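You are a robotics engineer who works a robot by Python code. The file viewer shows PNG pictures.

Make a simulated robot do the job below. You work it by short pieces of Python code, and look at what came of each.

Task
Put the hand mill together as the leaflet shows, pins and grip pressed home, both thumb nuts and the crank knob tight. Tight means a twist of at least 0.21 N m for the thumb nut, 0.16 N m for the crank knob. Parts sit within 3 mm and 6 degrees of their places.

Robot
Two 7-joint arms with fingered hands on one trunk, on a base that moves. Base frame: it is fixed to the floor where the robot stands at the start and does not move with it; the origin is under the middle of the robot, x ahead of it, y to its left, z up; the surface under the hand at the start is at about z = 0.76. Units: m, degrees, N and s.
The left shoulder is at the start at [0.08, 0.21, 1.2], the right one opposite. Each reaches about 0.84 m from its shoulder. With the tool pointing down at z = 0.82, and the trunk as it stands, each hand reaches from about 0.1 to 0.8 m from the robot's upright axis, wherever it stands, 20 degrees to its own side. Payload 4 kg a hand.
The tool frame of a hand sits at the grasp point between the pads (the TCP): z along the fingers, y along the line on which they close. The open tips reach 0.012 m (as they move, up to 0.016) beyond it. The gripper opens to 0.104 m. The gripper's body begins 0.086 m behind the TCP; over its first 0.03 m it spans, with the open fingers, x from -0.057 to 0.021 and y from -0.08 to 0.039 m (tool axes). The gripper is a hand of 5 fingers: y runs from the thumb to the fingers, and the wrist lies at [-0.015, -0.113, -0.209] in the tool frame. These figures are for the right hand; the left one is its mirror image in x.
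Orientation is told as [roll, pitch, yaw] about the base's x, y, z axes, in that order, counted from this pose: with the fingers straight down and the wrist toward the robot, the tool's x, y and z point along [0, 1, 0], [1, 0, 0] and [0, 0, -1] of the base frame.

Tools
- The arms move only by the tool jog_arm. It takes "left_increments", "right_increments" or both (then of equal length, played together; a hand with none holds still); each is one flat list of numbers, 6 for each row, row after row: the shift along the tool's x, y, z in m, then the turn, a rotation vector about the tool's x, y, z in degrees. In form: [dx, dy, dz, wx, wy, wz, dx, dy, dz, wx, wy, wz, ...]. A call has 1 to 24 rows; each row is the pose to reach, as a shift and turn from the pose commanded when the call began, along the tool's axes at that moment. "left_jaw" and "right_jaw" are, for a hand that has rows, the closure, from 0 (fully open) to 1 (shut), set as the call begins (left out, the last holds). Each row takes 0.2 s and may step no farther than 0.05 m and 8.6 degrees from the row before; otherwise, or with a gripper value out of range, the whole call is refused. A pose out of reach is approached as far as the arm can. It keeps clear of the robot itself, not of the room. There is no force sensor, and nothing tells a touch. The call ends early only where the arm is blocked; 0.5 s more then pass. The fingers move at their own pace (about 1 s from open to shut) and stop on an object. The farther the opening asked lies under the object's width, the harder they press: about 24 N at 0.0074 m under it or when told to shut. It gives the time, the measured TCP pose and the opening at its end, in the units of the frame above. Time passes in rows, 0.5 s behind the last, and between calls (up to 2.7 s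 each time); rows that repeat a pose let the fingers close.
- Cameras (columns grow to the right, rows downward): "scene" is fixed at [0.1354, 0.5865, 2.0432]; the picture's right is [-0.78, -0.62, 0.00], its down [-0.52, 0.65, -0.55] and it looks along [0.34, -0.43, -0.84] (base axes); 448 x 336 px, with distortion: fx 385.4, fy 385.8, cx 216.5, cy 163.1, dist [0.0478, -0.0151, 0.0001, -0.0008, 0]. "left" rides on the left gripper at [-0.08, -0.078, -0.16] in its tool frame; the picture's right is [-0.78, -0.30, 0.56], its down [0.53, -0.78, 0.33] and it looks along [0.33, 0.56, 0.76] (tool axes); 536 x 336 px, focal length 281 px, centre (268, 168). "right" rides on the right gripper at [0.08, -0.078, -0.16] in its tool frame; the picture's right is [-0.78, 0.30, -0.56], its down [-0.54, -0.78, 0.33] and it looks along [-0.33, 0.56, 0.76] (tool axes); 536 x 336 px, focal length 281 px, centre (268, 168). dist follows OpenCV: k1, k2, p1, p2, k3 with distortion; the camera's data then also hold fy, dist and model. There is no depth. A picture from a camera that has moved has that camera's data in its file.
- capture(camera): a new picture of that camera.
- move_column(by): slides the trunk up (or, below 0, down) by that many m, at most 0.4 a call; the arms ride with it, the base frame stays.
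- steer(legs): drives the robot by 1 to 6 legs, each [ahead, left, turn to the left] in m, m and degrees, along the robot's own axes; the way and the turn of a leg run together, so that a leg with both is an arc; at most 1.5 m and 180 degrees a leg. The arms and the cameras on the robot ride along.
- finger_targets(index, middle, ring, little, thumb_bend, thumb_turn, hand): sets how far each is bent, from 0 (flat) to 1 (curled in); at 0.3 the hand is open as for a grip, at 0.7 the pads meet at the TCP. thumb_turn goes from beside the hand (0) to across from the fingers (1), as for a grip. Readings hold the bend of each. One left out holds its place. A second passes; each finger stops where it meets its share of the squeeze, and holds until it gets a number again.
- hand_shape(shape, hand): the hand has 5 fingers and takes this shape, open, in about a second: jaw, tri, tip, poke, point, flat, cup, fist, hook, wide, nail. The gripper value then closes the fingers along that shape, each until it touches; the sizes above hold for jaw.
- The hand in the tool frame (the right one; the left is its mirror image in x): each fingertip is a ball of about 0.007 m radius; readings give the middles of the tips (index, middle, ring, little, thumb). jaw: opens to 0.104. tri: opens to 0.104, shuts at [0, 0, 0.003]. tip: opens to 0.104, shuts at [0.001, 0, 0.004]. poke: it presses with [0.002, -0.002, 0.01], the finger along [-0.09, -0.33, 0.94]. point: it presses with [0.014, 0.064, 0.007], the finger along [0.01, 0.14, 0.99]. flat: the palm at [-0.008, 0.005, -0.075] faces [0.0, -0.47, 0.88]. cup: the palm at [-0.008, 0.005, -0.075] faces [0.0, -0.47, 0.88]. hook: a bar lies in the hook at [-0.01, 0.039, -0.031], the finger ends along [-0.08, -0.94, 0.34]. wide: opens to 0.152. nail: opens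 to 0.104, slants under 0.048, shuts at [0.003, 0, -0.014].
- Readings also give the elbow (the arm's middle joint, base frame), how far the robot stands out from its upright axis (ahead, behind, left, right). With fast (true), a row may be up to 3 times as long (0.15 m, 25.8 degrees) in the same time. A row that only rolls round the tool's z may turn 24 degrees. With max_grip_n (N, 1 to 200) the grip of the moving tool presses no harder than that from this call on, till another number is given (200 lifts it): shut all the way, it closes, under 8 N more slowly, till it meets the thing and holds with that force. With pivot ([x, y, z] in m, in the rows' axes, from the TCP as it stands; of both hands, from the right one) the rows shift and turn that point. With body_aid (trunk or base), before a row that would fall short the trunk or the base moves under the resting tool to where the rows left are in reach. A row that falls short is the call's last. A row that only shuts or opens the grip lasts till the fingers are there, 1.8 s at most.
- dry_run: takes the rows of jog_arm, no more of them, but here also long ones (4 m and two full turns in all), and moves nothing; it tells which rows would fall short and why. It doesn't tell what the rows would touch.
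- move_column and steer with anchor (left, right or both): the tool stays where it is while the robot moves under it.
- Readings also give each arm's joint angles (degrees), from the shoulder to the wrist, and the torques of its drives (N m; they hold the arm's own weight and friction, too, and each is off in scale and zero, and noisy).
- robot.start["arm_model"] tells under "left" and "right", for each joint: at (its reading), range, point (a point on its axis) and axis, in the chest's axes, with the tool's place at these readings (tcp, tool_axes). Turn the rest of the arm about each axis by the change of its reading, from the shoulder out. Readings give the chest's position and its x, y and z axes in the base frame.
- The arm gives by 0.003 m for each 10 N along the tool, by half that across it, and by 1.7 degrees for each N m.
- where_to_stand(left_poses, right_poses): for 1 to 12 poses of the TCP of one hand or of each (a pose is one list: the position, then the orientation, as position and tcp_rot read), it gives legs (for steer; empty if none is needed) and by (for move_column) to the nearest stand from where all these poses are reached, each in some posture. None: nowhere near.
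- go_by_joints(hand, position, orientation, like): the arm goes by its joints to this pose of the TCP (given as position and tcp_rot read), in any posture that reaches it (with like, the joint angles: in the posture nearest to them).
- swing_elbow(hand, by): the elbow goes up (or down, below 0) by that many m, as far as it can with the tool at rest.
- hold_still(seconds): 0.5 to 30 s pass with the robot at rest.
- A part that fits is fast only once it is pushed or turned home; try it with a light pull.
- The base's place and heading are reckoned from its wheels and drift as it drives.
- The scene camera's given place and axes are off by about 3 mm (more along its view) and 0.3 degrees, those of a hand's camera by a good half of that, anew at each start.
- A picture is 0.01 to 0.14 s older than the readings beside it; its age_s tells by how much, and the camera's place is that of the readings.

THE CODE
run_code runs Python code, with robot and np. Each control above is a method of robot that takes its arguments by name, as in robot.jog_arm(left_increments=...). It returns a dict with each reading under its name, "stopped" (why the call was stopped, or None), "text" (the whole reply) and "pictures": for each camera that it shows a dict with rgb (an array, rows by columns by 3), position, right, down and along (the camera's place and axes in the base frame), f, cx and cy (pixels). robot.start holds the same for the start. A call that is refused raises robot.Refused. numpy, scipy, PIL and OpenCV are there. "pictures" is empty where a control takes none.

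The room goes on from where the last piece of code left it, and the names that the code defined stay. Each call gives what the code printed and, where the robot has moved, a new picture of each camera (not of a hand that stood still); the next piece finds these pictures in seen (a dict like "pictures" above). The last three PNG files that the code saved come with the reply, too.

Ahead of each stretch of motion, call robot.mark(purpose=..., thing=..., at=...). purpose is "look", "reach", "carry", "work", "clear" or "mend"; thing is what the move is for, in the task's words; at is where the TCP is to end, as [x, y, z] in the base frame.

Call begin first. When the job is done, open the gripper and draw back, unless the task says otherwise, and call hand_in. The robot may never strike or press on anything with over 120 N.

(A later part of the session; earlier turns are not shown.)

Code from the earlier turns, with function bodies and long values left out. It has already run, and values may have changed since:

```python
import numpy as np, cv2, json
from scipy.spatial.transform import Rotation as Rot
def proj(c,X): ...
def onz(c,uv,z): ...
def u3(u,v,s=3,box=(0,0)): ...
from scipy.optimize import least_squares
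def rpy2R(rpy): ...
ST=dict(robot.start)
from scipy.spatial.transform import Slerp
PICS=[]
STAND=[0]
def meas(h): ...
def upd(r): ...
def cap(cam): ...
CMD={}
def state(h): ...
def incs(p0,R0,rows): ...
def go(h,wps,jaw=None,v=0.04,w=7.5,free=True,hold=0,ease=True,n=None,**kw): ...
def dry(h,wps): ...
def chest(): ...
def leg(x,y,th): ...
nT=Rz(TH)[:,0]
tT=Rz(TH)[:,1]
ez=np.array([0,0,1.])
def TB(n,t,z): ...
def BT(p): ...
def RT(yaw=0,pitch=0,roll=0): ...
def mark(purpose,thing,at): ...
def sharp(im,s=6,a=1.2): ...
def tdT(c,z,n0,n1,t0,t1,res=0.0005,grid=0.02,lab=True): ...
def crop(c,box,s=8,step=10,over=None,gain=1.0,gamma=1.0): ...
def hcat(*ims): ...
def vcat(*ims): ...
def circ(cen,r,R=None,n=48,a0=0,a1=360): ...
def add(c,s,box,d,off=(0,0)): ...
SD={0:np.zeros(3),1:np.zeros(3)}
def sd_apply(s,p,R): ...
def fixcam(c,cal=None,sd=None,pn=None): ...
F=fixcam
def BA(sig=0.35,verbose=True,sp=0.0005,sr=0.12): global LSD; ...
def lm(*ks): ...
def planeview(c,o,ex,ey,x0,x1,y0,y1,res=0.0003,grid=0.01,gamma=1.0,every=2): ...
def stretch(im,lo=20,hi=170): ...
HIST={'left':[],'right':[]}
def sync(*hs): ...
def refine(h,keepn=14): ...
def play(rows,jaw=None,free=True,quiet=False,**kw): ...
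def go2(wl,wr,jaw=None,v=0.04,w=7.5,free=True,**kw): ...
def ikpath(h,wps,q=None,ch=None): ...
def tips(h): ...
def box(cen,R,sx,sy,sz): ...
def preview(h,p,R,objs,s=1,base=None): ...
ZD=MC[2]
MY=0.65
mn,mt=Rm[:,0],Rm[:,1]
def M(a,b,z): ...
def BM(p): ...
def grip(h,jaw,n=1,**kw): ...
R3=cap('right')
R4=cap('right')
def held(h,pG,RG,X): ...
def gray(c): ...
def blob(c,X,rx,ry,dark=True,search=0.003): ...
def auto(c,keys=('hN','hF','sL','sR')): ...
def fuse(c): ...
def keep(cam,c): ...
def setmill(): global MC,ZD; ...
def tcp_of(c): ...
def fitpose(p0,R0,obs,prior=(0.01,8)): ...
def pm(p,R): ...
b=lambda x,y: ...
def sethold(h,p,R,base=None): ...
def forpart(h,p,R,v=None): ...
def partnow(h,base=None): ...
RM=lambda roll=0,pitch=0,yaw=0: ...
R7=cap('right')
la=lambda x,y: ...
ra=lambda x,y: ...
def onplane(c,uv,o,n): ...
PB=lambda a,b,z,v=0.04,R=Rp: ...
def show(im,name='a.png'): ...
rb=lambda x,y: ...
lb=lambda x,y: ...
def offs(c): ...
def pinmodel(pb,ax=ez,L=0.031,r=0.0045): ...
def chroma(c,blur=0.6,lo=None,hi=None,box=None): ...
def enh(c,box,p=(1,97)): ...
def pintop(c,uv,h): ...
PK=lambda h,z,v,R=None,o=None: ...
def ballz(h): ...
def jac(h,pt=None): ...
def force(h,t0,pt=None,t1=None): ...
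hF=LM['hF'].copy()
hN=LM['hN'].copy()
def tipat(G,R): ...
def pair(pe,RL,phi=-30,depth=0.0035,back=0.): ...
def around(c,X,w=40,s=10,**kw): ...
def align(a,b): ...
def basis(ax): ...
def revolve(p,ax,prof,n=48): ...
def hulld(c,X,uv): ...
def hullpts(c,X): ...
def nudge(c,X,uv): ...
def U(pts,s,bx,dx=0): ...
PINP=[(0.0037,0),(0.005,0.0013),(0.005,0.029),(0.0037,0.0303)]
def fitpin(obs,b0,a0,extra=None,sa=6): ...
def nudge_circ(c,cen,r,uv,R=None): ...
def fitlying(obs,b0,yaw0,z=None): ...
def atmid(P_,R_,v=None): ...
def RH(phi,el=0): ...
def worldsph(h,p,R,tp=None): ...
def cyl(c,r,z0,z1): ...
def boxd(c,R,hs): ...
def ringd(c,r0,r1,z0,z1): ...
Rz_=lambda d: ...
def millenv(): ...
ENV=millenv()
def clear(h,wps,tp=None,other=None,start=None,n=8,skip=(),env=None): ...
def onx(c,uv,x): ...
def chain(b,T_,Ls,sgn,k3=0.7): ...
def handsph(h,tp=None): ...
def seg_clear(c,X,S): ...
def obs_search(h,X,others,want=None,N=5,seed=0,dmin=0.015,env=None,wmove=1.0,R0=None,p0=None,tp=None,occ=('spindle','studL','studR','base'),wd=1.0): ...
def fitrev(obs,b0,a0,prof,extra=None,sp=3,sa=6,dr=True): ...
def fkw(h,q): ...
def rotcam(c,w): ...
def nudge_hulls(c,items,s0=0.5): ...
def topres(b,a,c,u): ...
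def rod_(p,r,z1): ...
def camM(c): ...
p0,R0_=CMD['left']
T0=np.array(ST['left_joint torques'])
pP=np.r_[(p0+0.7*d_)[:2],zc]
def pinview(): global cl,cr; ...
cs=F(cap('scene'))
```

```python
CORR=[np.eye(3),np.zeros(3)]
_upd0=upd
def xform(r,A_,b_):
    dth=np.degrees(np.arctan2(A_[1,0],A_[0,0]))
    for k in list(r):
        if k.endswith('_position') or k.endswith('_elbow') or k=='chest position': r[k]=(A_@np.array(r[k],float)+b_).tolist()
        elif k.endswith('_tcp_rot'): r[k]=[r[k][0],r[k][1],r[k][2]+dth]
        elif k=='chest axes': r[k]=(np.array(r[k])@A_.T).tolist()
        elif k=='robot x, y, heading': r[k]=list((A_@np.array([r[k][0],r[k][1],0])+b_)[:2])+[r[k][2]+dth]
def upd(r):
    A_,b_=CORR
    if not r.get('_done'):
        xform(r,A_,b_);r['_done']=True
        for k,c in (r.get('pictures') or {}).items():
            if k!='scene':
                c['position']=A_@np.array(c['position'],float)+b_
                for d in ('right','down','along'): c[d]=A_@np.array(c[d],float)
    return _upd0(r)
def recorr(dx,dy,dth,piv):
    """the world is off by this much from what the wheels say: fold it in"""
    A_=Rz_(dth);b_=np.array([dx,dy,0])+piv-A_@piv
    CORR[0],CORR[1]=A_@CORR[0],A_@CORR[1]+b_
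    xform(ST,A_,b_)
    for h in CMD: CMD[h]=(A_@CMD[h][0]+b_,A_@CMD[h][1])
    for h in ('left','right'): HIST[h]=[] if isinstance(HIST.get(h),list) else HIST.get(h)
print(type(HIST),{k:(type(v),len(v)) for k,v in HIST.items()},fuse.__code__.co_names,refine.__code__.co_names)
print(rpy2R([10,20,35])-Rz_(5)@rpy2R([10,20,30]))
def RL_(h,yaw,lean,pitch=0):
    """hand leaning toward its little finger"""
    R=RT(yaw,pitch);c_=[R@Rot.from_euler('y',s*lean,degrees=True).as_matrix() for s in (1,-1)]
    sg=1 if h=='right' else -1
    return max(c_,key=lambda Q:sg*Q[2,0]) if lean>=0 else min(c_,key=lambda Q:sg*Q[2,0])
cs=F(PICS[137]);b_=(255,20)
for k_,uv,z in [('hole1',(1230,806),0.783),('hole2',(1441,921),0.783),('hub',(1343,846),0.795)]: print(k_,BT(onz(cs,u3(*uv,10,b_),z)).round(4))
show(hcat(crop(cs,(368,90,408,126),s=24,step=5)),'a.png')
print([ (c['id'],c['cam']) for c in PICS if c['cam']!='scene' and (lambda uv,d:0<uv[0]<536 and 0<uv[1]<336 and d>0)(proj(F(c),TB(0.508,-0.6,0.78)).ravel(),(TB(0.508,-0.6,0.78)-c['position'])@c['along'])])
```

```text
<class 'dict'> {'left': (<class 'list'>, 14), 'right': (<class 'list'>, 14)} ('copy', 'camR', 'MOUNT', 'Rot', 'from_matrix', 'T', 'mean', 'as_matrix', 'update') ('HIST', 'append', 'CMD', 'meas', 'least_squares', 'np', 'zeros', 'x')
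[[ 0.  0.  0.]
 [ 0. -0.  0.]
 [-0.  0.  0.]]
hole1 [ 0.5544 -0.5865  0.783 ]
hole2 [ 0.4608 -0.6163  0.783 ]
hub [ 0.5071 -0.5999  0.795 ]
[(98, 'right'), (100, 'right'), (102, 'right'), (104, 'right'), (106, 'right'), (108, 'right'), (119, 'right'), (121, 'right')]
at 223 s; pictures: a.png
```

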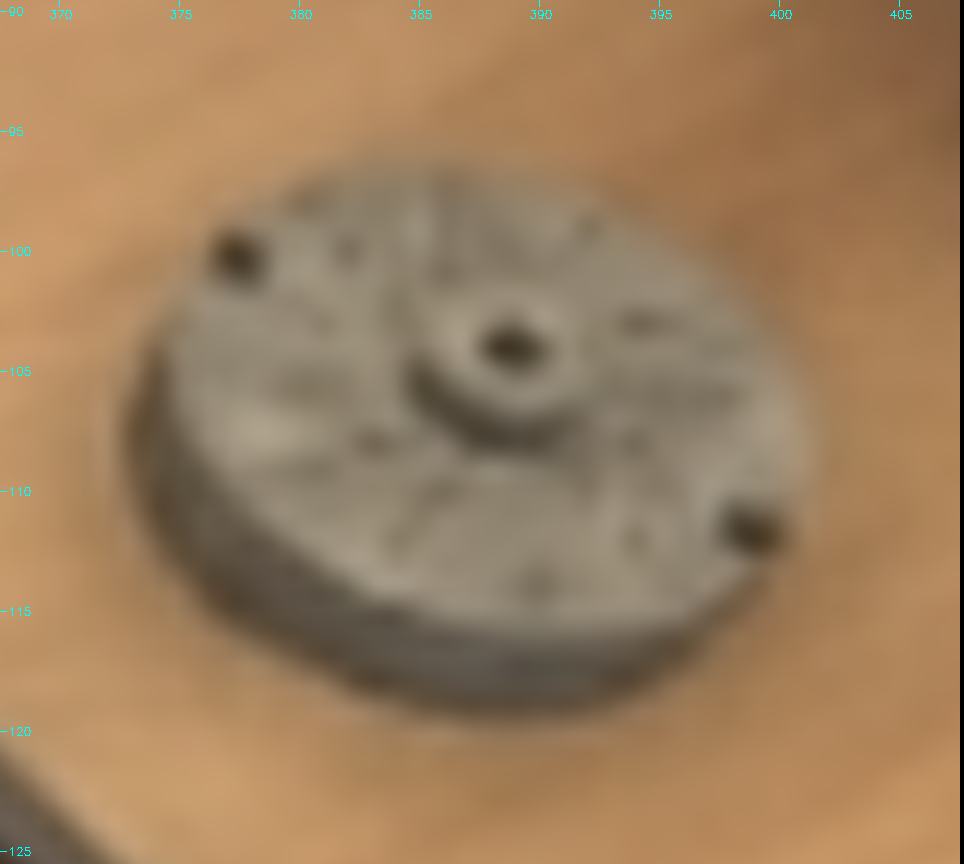

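```python
print(R3['right_tips'],R4['right_tips'],R7['right_tips'])
ENV.pop('pinN');ENV['pinN']=cyl(hN,0.005,ZD,ZD+0.022)
WT=np.array(R4['right_tips'])
def stonegrip(h,yaw,lean,tp,zi,e=0.0):
    """offset of the TCP from the stone's bottom centre, index tip at height zi, pinch line e from the axis"""
    R=RL_(h,yaw,lean);tp=np.array(tp);sg=1 if h=='right' else -1
    xh=sg*R[:,0].copy();xh[2]=0;xh/=np.linalg.norm(xh)
    o=-xh*e-xh*((R@tp[4])@xh)-R[:,1]*((tp[1][1]+tp[4][1])/2);o[2]=zi-(R@tp[0])[2]
    print('tips (along lean, across, height):',[[round((o+R@t_)@xh*1000),round((o+R@t_)@R[:,1]*1000),round((o+R@t_)[2]*1000)] for t_ in tp])
    return o,R
for lean in (18,22,26):
    o,R_=stonegrip('right',-58,lean,WT,0.0185,e=-0.003)
    clear('right',[(M(0,0,ZD)+o,R_)],start=(M(0,0,1.05)+o,R_),tp=WT,other=(TB(0.44,0.47,0.95),RT(-25,-45)),n=40)
```

```text
[[ 0.006   0.0748 -0.0088]
 [-0.011   0.0761 -0.0069]
 [-0.0281  0.0756 -0.0098]
 [-0.0423  0.0705 -0.0288]
 [ 0.0006 -0.0761 -0.0079]] [[ 0.0067  0.0631 -0.0007]
 [-0.0115  0.0612  0.0034]
 [-0.0273  0.0618 -0.0016]
 [-0.0431  0.0571 -0.0184]
 [ 0.0002 -0.0667 -0.0024]] [[ 0.0052  0.0749 -0.008 ]
 [-0.0112  0.075  -0.0068]
 [-0.0277  0.076  -0.0108]
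 [-0.0431  0.0712 -0.0306]
 [ 0.0005 -0.077  -0.0086]]
tips (along lean, across, height): [[10, 66, 18], [-6, 64, 9], [-23, 65, 9], [-43, 60, 20], [3, -64, 18]]
right {'spindle': (-2, np.float64(0.58), 1), 'ring': (2, np.float64(1.0), 35), 'base': (2, np.float64(1.0), 35), 'studR': (10, np.float64(0.62), 41)}
tips (along lean, across, height): [[10, 66, 18], [-6, 64, 8], [-22, 65, 7], [-43, 60, 16], [3, -64, 18]]
right {'base': (-1, np.float64(1.0), 35), 'ring': (1, np.float64(1.0), 35), 'spindle': (4, np.float64(0.55), 1), 'studR': (9, np.float64(0.62), 41)}
tips (along lean, across, height): [[10, 66, 18], [-5, 64, 7], [-21, 65, 4], [-43, 60, 13], [3, -64, 17]]
right {'base': (-3, np.float64(1.0), 35), 'ring': (1, np.float64(1.0), 35), 'studR': (9, np.float64(0.6), 41), 'spindle': (10, np.float64(0.55), 1)}
at 223 s; pictures: none, as the robot has not moved
```

```python
p0,R0_=CMD['left'];pPark=TB(0.44,0.47,0.95);RPark=RT(-25,-45)
mark('clear','pin',pPark)
go('left',[(pP+0.004*ez,R0_,0.012),(pP+0.03*ez-0.02*mn,R0_),(M(-0.13,0.11,0.935),RT(-10,-28)),(pPark,RPark)],v=0.04)
R55=cap('right');cr=F(R55)
ov=[hullpts(cr,revolve(h_-0.0085*ez,ez,[(0.005,0.0085)]+PINP[2:])) for h_ in (hN,hF)]
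show(crop(cr,(105,60,225,130),s=14,gamma=0.7,over=ov),'a.png')
Rgs=RL_('right',-40,20,-2.5);pPre=TB(0.475,-0.35,0.865)
wps=[(TB(0.515,0.0,0.905),RT(15,-20)),(TB(0.485,-0.18,0.90),Slerp([0,1],Rot.from_matrix([RT(15,-20),Rgs]))(0.6).as_matrix()),(pPre,Rgs)]
ENV['tun']=cyl(TB(0.675,-0.175,0),0.083,0.76,0.835)
clear('right',wps);ikpath('right',wps,q=np.array(ST['right_joint angles']));print(dry('right',wps)['text'][:60])
```

```text
left T [0.438  0.4713 0.949 ] w 0.0 err mm [-2.   1.3 -1. ] deg [ 0.3 -0.1  0.4] t 227.3
pic 138 right
right {}
right [0.515 0.    0.905] [  79.   65. -107.  112.   25.  -36.   43.] err 0.0 0.0 elbow [ 0.12 -0.26  1.08]
right [ 0.485 -0.18   0.9  ] [  92.   87. -116.  105.   36.  -23.   73.] err 0.0 0.0 elbow [ 0.06 -0.29  1.19]
right [ 0.475 -0.35   0.865] [  90.   89. -121.   76.   92.  -17.   35.] err 0.0 0.0 elbow [ 0.07 -0.29  1.2 ]
every row is in reach
right fingertips at the last pose, as now bent (base frame): [[0.331, -0.515, 0.879], [0.298, -0.501, 0.906], [0.281, -0.507, 0.908], [0.269, -0.512, 0.911], [0.307, -0.475, 0.879]]
every row is in reach
right fingertips at the last pose, as
at 227 s; pictures: scene, left, a.png
```

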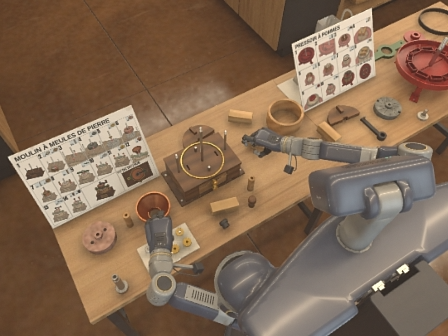

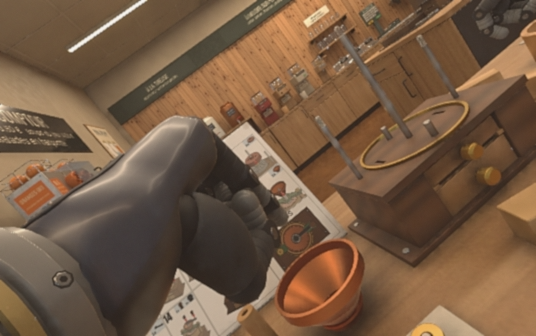

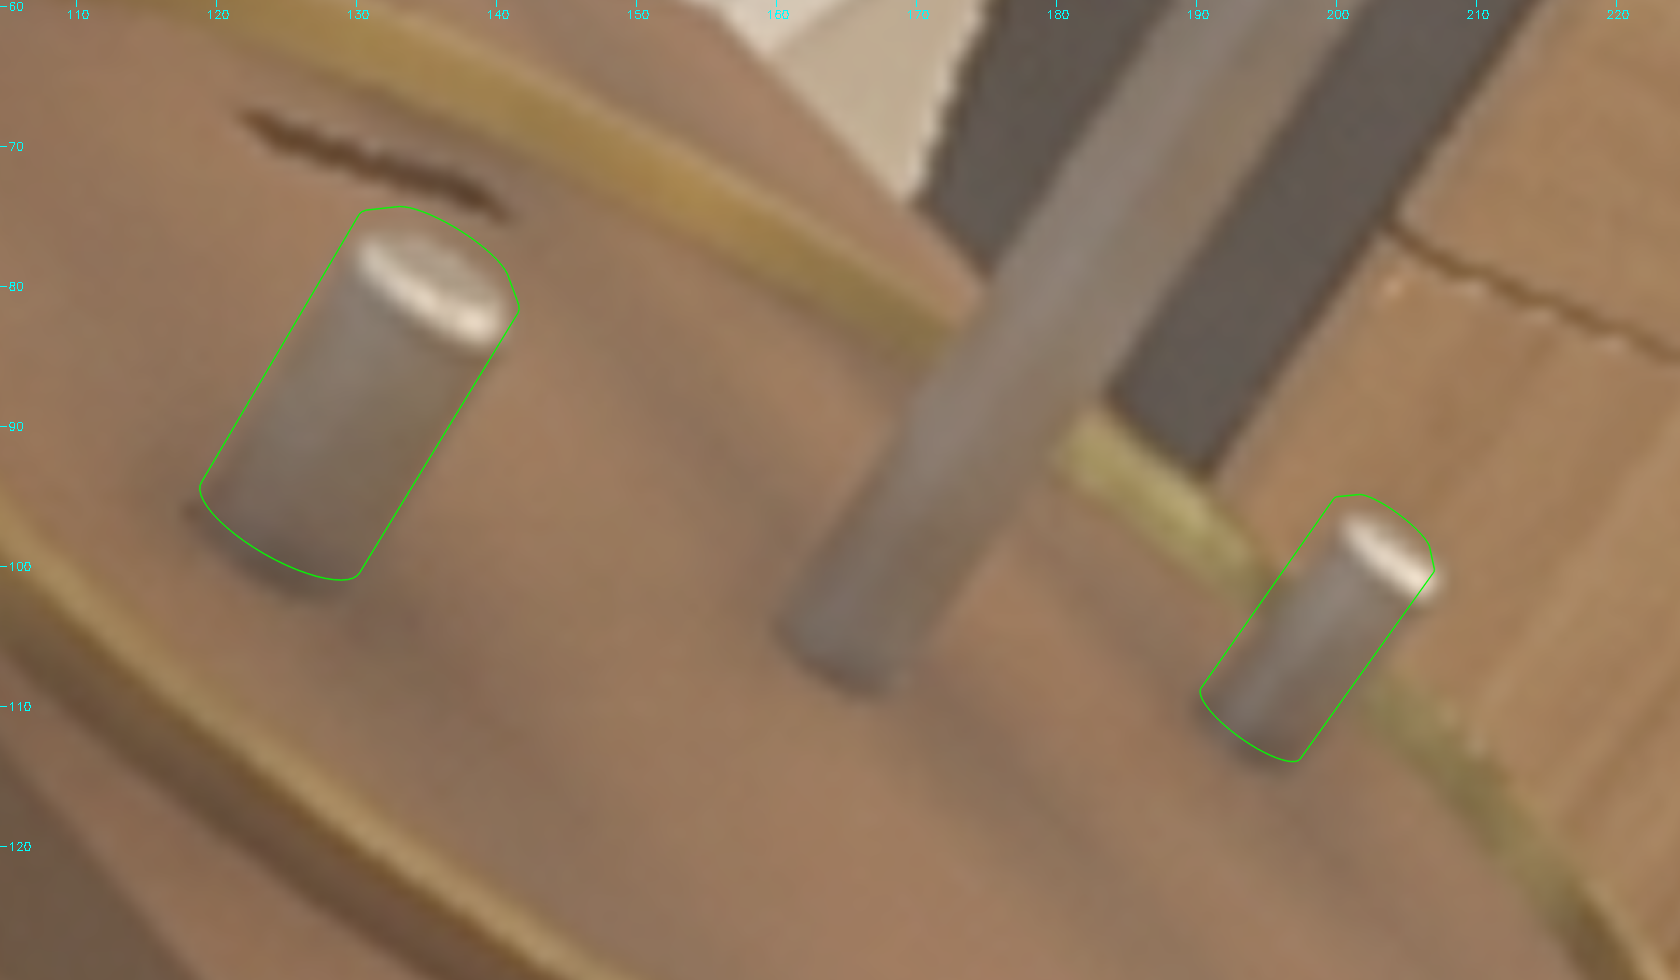

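```python
mark('reach','bed stone',TB(0.508,-0.60,0.78))
go('right',wps,v=0.045,w=8)
upd(robot.hand_shape(shape='wide',hand='right'))
print(BT(np.r_[ST['robot x, y, heading'][:2],0]))
tg=TB(0.04,-0.03,0);lg=leg(tg[0],tg[1],-20.3);print(lg)
r=upd(robot.steer(legs=[lg]));print(r['stopped'],ST['robot x, y, heading'],ST['chest position']);sync()
state('right');print(ST['right_fingertips'])
R56=cap('right');cr=F(R56);S3=cap('scene')
stc=TB(0.5076,-0.6014,0.761)
X=revolve(stc,ez,[(0.056,0),(0.056,0.022)])
show(crop(cr,(150,100,480,336),s=5.5,step=20,gamma=0.8,over=[hullpts(cr,X),circ(TB(0.5544,-0.5865,0.783),0.005),circ(TB(0.4608,-0.6163,0.783),0.005),circ(stc+0.034*ez,0.006)]),'a.png')
```

```text
right T [ 0.4763 -0.3514  0.864 ] w 0.0308 err mm [ 1.3 -1.4 -1. ] deg [0.3 0.  0.2] t 230.5
[0.0032 0.2222 0.    ]
[0.03570909535513056, -0.2523461435695892, -0.10000000000000142]
None [np.float64(0.034), np.float64(-0.0432), np.float64(-20.4)] [0.0338, -0.0465, 1.199]
right t 233.8 pos [ 0.2681 -0.742   0.8648] rpy [20.2, -2.3, np.float64(-60.6)] w 0.1518 q [90.3, 89.7, -121.6, 76.7, 94.5, -15.5, 33.9] bend [0.14, 0.16, 0.13, 0.0, 0.0, 1.0]
[[0.0058, 0.0814, -0.0138], [-0.0111, 0.0826, -0.013], [-0.0266, 0.0838, -0.0169], [-0.0462, 0.0781, -0.0378], [-0.0002, -0.0843, -0.0148]]
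pic 139 right
pic 140 scene
at 234 s; pictures: scene, right, left, a.png
```

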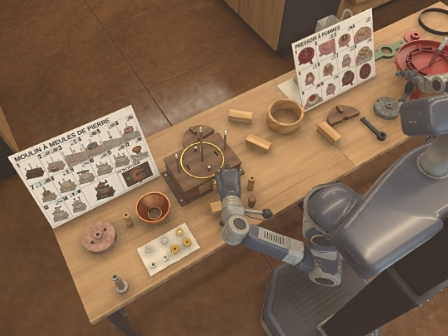

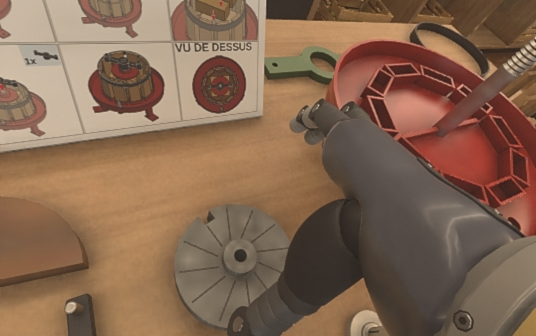

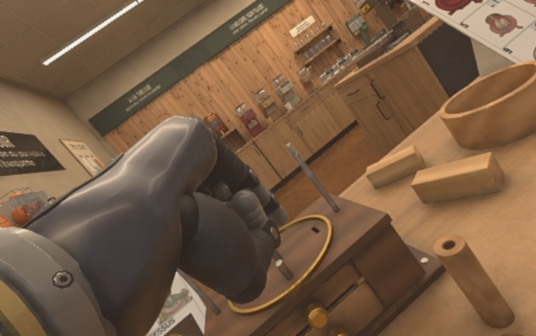

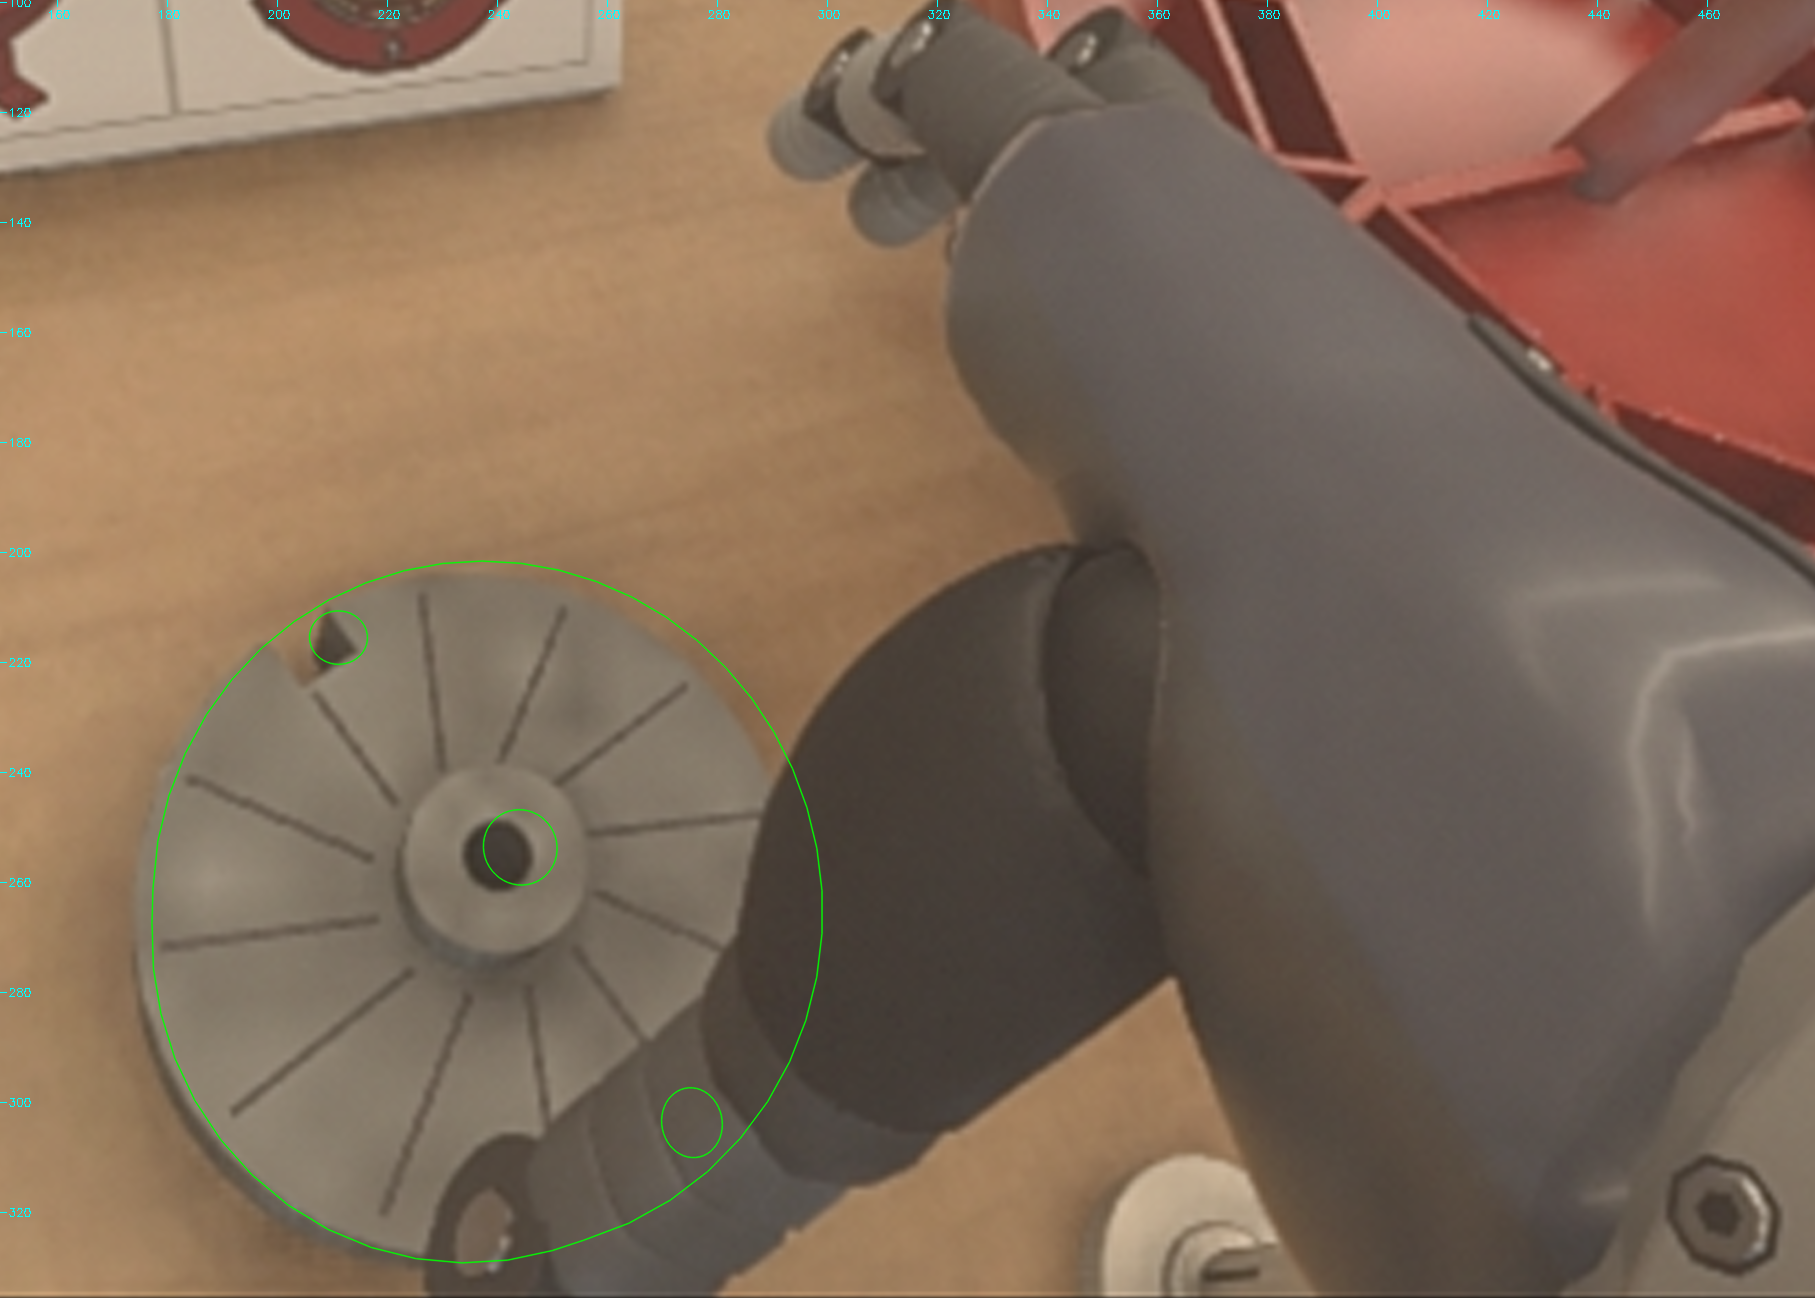

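```python
b_=(150,100);cs=F(PICS[137]);bs=(368,90);ZT=0.761
top=U([(470,570),(560,580),(640,620),(720,695),(765,770),(385,580),(200,715),(160,775),(137,880),(170,1065),(230,1150),(300,1210),(400,1250)],5.5,b_)
sil=U([(160,1070),(215,1160),(290,1225),(380,1258)],5.5,b_)
hub=U([(405,860),(430,795),(497,765),(565,790),(587,860),(565,925),(497,952),(430,925)],5.5,b_)
hubs=U([(395,880),(420,940),(470,968)],5.5,b_)
bore=U([(464,855),(498,820),(532,855),(498,890)],5.5,b_)
ssil=U([(120,430),(140,540),(230,640),(350,700),(500,720),(630,700),(720,640),(790,560),(812,440),(750,310),(620,200),(450,158),(300,185)],24,bs)
stop=U([(175,400),(230,500),(340,580),(480,628),(600,630)],24,bs)
def f(x):
    c0=TB(x[0],x[1],ZT);c1=TB(x[2],x[3],ZT);r,h,rh,hh,rb=x[4:]
    cc=lambda c,z,r:circ(c+z*ez,r)[:-1]
    return np.concatenate([hulld(cr,cc(c0,h,r),top),hulld(cr,revolve(c0,ez,[(r,0),(r,h)]),sil),hulld(cr,cc(c0,hh,rh),hub),hulld(cr,revolve(c0,ez,[(rh,h),(rh,hh)]),hubs),hulld(cr,cc(c0,hh,rb),bore),
      hulld(cs,revolve(c1,ez,[(r,0),(r,h)]),ssil)*2,hulld(cs,cc(c1,h,r),stop)*2,(proj(cs,c1+hh*ez).ravel()-u3(512,348,24,bs))*3])
s=least_squares(f,[0.508,-0.6,0.508,-0.6,0.056,0.022,0.015,0.034,0.006],x_scale=1e-3);x=s.x;print(x.round(4),s.fun.round(1))
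stc=TB(x[0],x[1],ZT);BS=dict(r=x[4],h=x[5],rh=x[6],hh=x[7],rb=x[8])
N_=np.array([BT(onz(cr,u,ZT+BS['h'])-stc) for u in U([(272,642),(303,687),(360,652),(330,607)],5.5,b_)]);print(N_.round(4))
m_=N_.mean(0);nang=np.degrees(np.arctan2(m_[1],m_[0]));print('notch',nang,np.linalg.norm(N_[1]-N_[2]),np.linalg.norm(N_[0]-N_[3]),np.linalg.norm(N_[1:3,:2].mean(0)))
show(planeview(cr,stc+BS['h']*ez,-tT,nT,-0.07,0.07,-0.07,0.07,res=0.00015),'a.png')
```

```text
[ 0.507  -0.5973  0.5061 -0.5979  0.0547  0.0245  0.0148  0.0358  0.0055] [-0.1  0.7  0.1 -0.4 -0.7 -0.  -0.9  0.4 -0.2  0.  -0.3  0.2  0.1 -0.3
 -0.3  0.  -0.4  0.  -0.4 -0.3  0.5 -0.6  0.1 -0.1  0.5  0.1  0.1  0.1
  0.1  0.1 -0.2 -0.   0.1  0.8  0.8  0.4 -0.2 -0.2  0.   1.4  0.2  0.
  1.   0.8  0.   0.1  0.5  0.2  0.2 -0.1 -0.1  0.6]
[[0.0486 0.0223 0.0245]
 [0.0393 0.0195 0.0245]
 [0.0427 0.0085 0.0245]
 [0.0522 0.0111 0.0245]]
notch 18.53078036314691 0.011495827499929825 0.011764789834219984 0.04335284722304045
at 234 s; pictures: a.png
```

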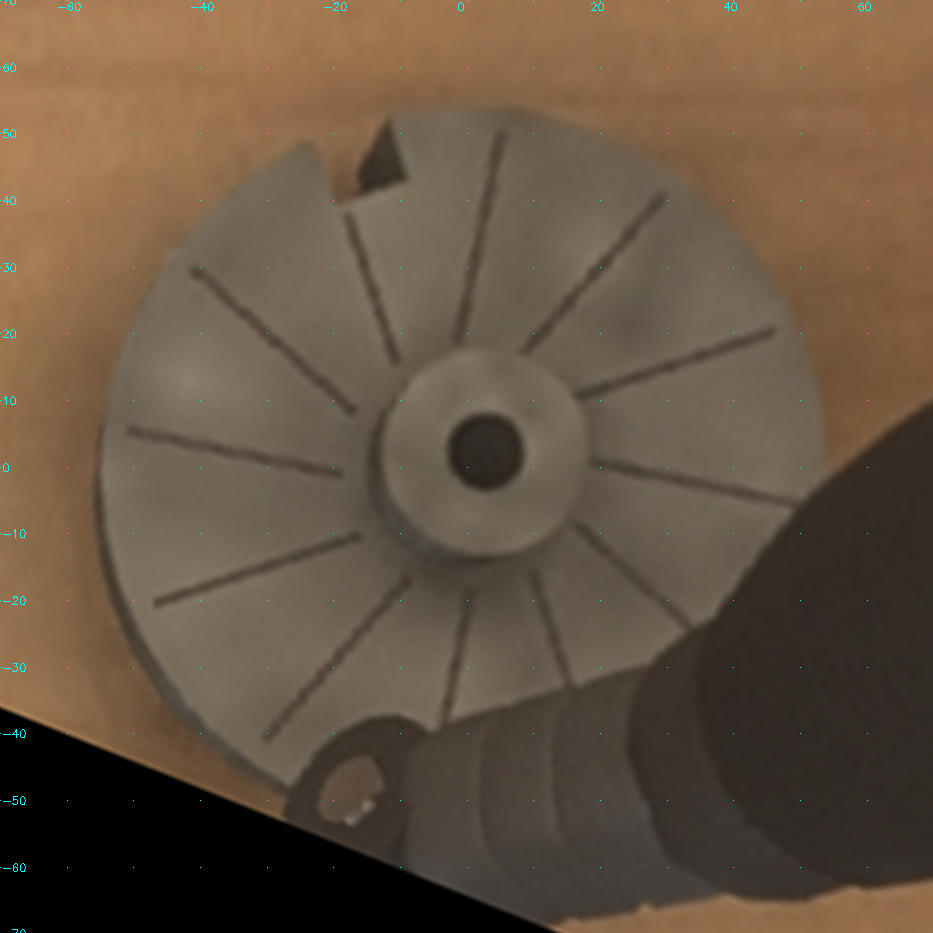

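```python
WT=np.array([[0.0062,0.060,0.0015],[-0.0112,0.060,0.003],[-0.0275,0.059,-0.0005],[-0.043,0.056,-0.0185],[0.0002,-0.0625,0.0005]])
def stonegrip(h,R,tp,zi,e=0.0):
    tp=np.array(tp);sg=1 if h=='right' else -1
    xh=sg*R[:,0].copy();xh[2]=0;xh/=np.linalg.norm(xh);yh=np.cross(xh,ez)*sg
    o=-xh*e-xh*((R@tp[4])@xh)-yh*((R@(tp[1]+tp[4])/2)@yh);o[2]=zi-(R@tp[0])[2]
    print('tips (along lean, across, height):',[[round((o+R@t_)@xh*1000),round((o+R@t_)@yh*1000),round((o+R@t_)[2]*1000)] for t_ in tp])
    return o
Rgs=RL_('right',-40,20,-2)
oS=stonegrip('right',Rgs,WT,0.0205,e=0.001)
Rfin=Rz_(MY-nang)
clear('right',[(M(0,0,ZD)+Rfin@oS,Rfin@Rgs)],start=(M(0,0,1.05)+Rfin@oS,Rfin@Rgs),tp=WT,other=(TB(0.47,0.47,0.95),RT(-25,-45)),n=40)
pG=stc+oS
go('right',[(pG+0.035*ez,Rgs),(pG+0.001*ez,Rgs,0.012)],jaw=0.15,v=0.02,max_grip_n=200)
print(ST['right_fingertips'])
R57=cap('right');cr=F(R57);cs=F(cap('scene'))
X=revolve(stc,ez,[(BS['r'],0),(BS['r'],BS['h'])])
show(crop(cr,(140,90,400,336),s=5,step=20,gamma=0.8,over=[circ(stc+BS['h']*ez,BS['r']),circ(stc+BS['hh']*ez,BS['rh']),circ(stc+BS['hh']*ez,BS['rb'])]),'a.png')
```

```text
tips (along lean, across, height): [[3, 61, 20], [-12, 61, 13], [-29, 60, 11], [-50, 56, 22], [-1, -61, 15]]
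right {'base': (4, np.float64(1.0), 35), 'ring': (4, np.float64(1.0), 35), 'spindle': (7, np.float64(0.58), 1), 'studR': (12, np.float64(0.65), 41)}
right T [ 0.5088 -0.598   0.7807] w 0.1284 err mm [2.2 1.7 1. ] deg [-0.1 -0.3  0.1] t 235.6
[[0.0059, 0.071, -0.0055], [-0.0105, 0.0714, -0.0041], [-0.0264, 0.0723, -0.0061], [-0.043, 0.0667, -0.0273], [-0.0004, -0.0719, -0.0054]]
pic 141 right
pic 142 scene
at 236 s; pictures: scene, right, a.png
```

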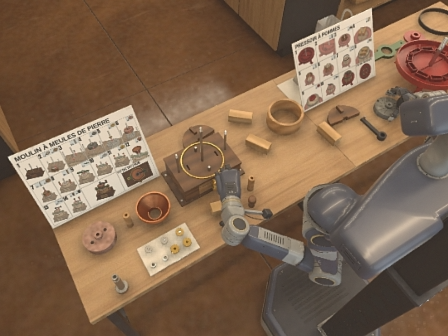

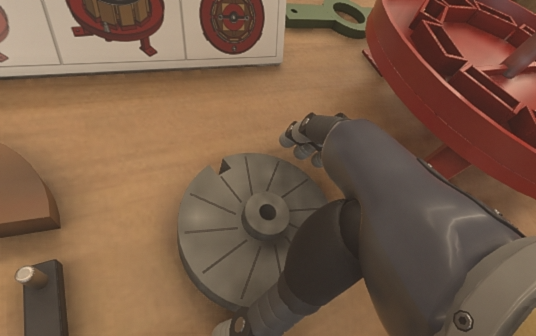

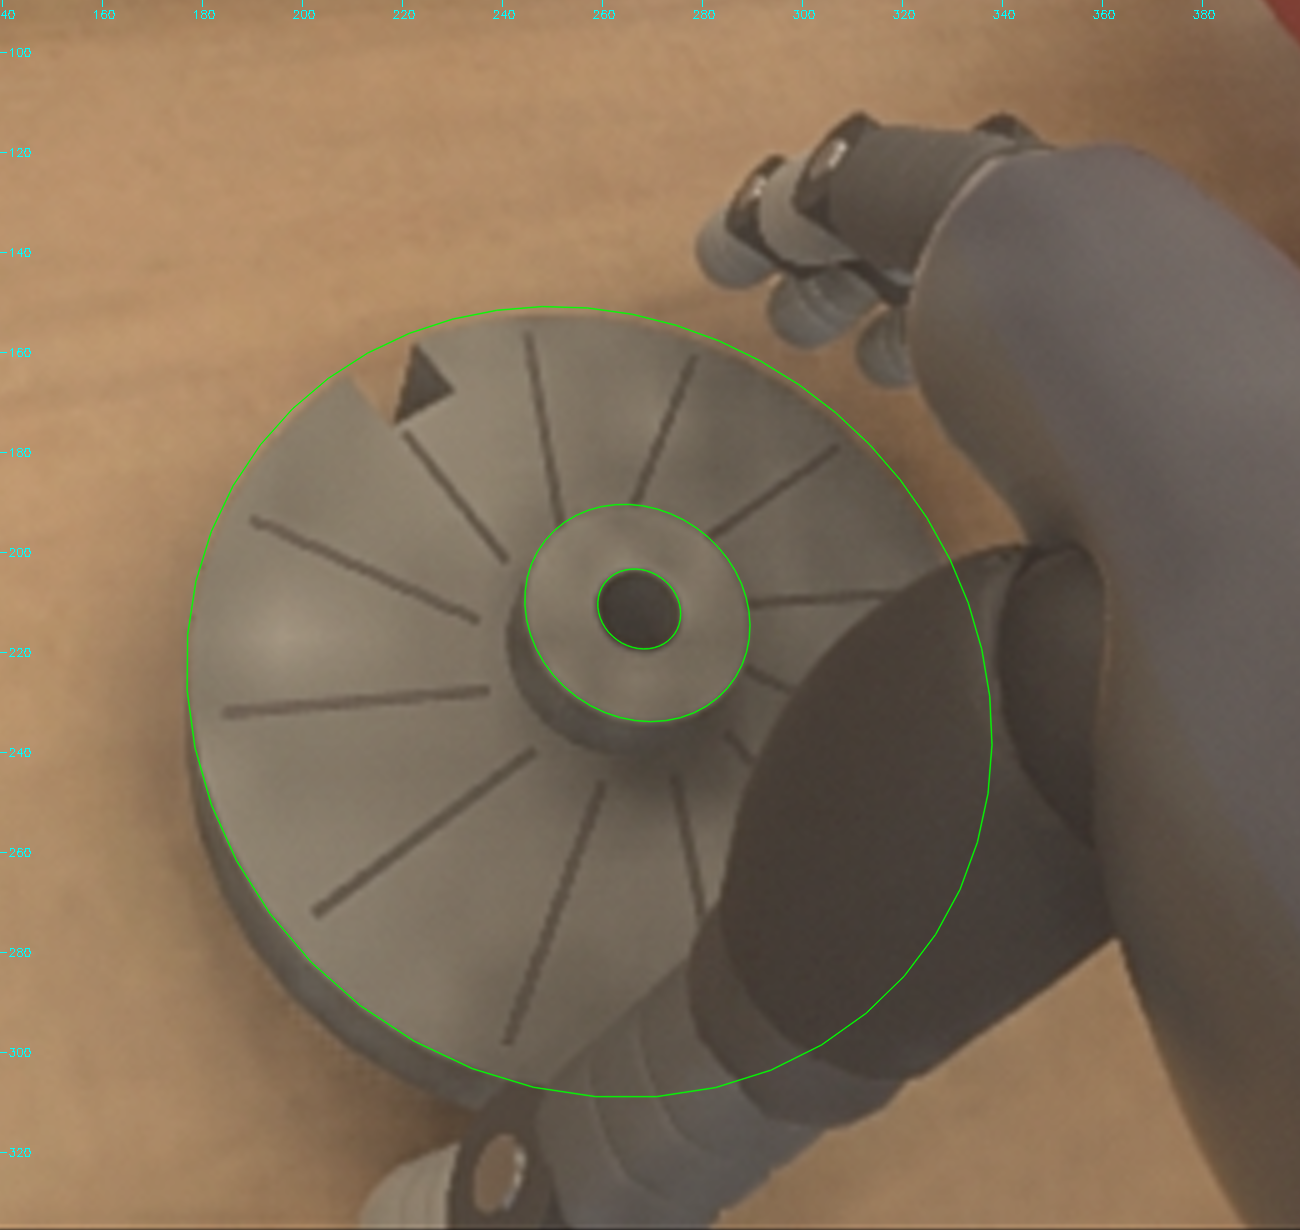

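```python
pR,RR=tcp_of(cr);d_=(stc+oS-0.0008*ez)-pR;print((BT(d_)*1000).round(1))
p0,R0_=CMD['right']
go('right',[(p0+d_,R0_)],v=0.004,free=False)
grip('right',0.35,n=3)
T0=np.array(ST['right_joint torques']);R58=cap('right')
p0,R0_=CMD['right'];mark('carry','bed stone',M(0,0,ZD+0.02))
go('right',[(p0+0.03*ez,R0_,0.01)],v=0.01,free=False)
print(ST['right_fingertips'],force('right',T0))
R59=cap('right')
show(hcat(crop(F(R58),(160,100,360,336),s=4.5,step=20,gamma=0.8),crop(F(R59),(160,100,360,336),s=4.5,step=20,gamma=0.8)),'a.png')
```

```text
[-0.7 -0.5 -2.4]
right T [ 0.5068 -0.6001  0.7781] w 0.1284 err mm [-0.4 -0.8  0.3] deg [-0.1 -0.1  0.1] t 236.4
right grip w 0.1048 bend [0.28, 0.3, 0.33, 0.35, 0.29, 0.97] err [-2.  -0.4  1.8] t 238.1
[[ 0.0062  0.0615  0.0022]
 [-0.011   0.0591  0.0032]
 [-0.0269  0.0549  0.0004]
 [-0.0426  0.0541 -0.0179]
 [-0.0001 -0.0618  0.001 ]]
pic 143 right
right T [ 0.5062 -0.5995  0.8062] w 0.098 err mm [-1.  -0.2 -1.6] deg [-0.1  0.1  0.1] t 239.5
[[0.0059, 0.0559, 0.0046], [-0.0111, 0.0567, 0.0034], [-0.0272, 0.057, 0.0004], [-0.0428, 0.0569, -0.019], [-0.0002, -0.0566, 0.0022]] (array([-3. , -0.7,  2.4]), array([-0.4,  0.9, -0.9,  0.1, -0.2,  0. ,  0.2]))
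pic 144 right
at 240 s; pictures: scene, right, a.png
```

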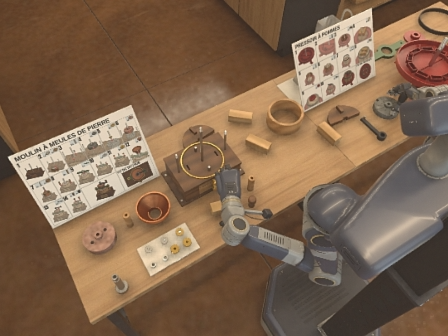

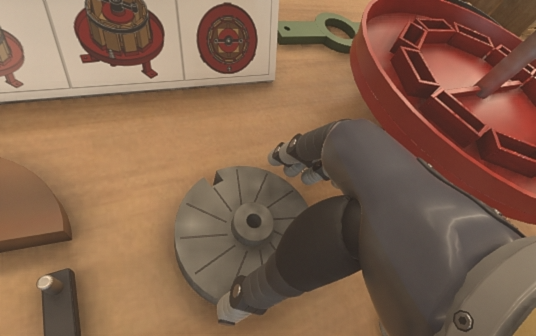

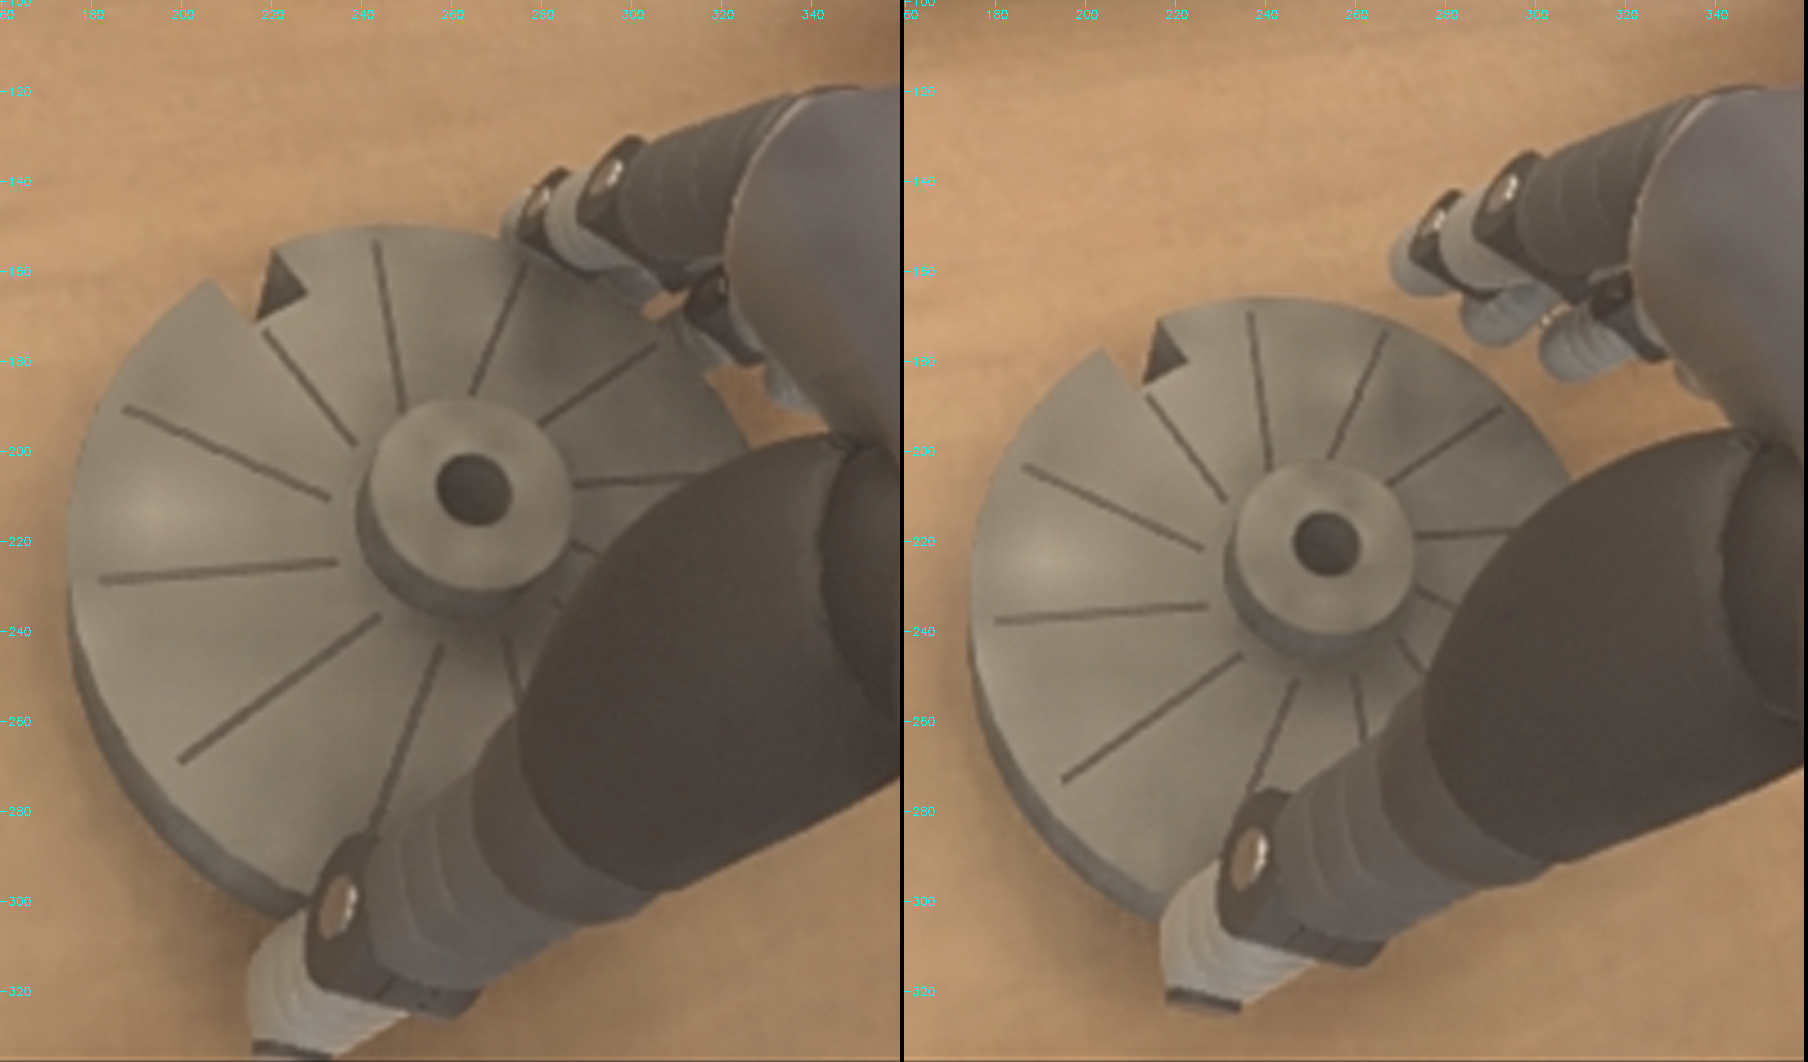

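```python
cr=F(R59)
show(hcat(*[crop(F(c_),(160,100,360,336),s=4.5,step=20,gamma=0.8,over=[circ(stc+BS['h']*ez,BS['r']),circ(stc+BS['hh']*ez,BS['rh']),circ(stc+BS['hh']*ez,BS['rb'])]) for c_ in (R58,R59)]),'a.png')
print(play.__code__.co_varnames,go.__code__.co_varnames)
import dis
for i in dis.get_instructions(go):
    if i.opname in('CALL_FUNCTION_EX','DICT_MERGE') or 'kw' in str(i.argval): print(i.opname,i.argval)
for i in dis.get_instructions(play):
    if i.opname in('CALL_FUNCTION_EX','DICT_MERGE') or 'kw' in str(i.argval): print('play',i.opname,i.argval)
print(ST['text'])
```

```text
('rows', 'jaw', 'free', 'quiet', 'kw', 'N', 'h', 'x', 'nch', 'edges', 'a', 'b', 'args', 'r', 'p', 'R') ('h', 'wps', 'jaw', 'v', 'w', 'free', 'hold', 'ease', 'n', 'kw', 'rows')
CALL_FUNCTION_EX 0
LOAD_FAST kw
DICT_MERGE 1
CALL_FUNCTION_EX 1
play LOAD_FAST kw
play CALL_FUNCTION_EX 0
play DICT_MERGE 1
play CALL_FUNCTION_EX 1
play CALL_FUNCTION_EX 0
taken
at 240 s; pictures: a.png
```

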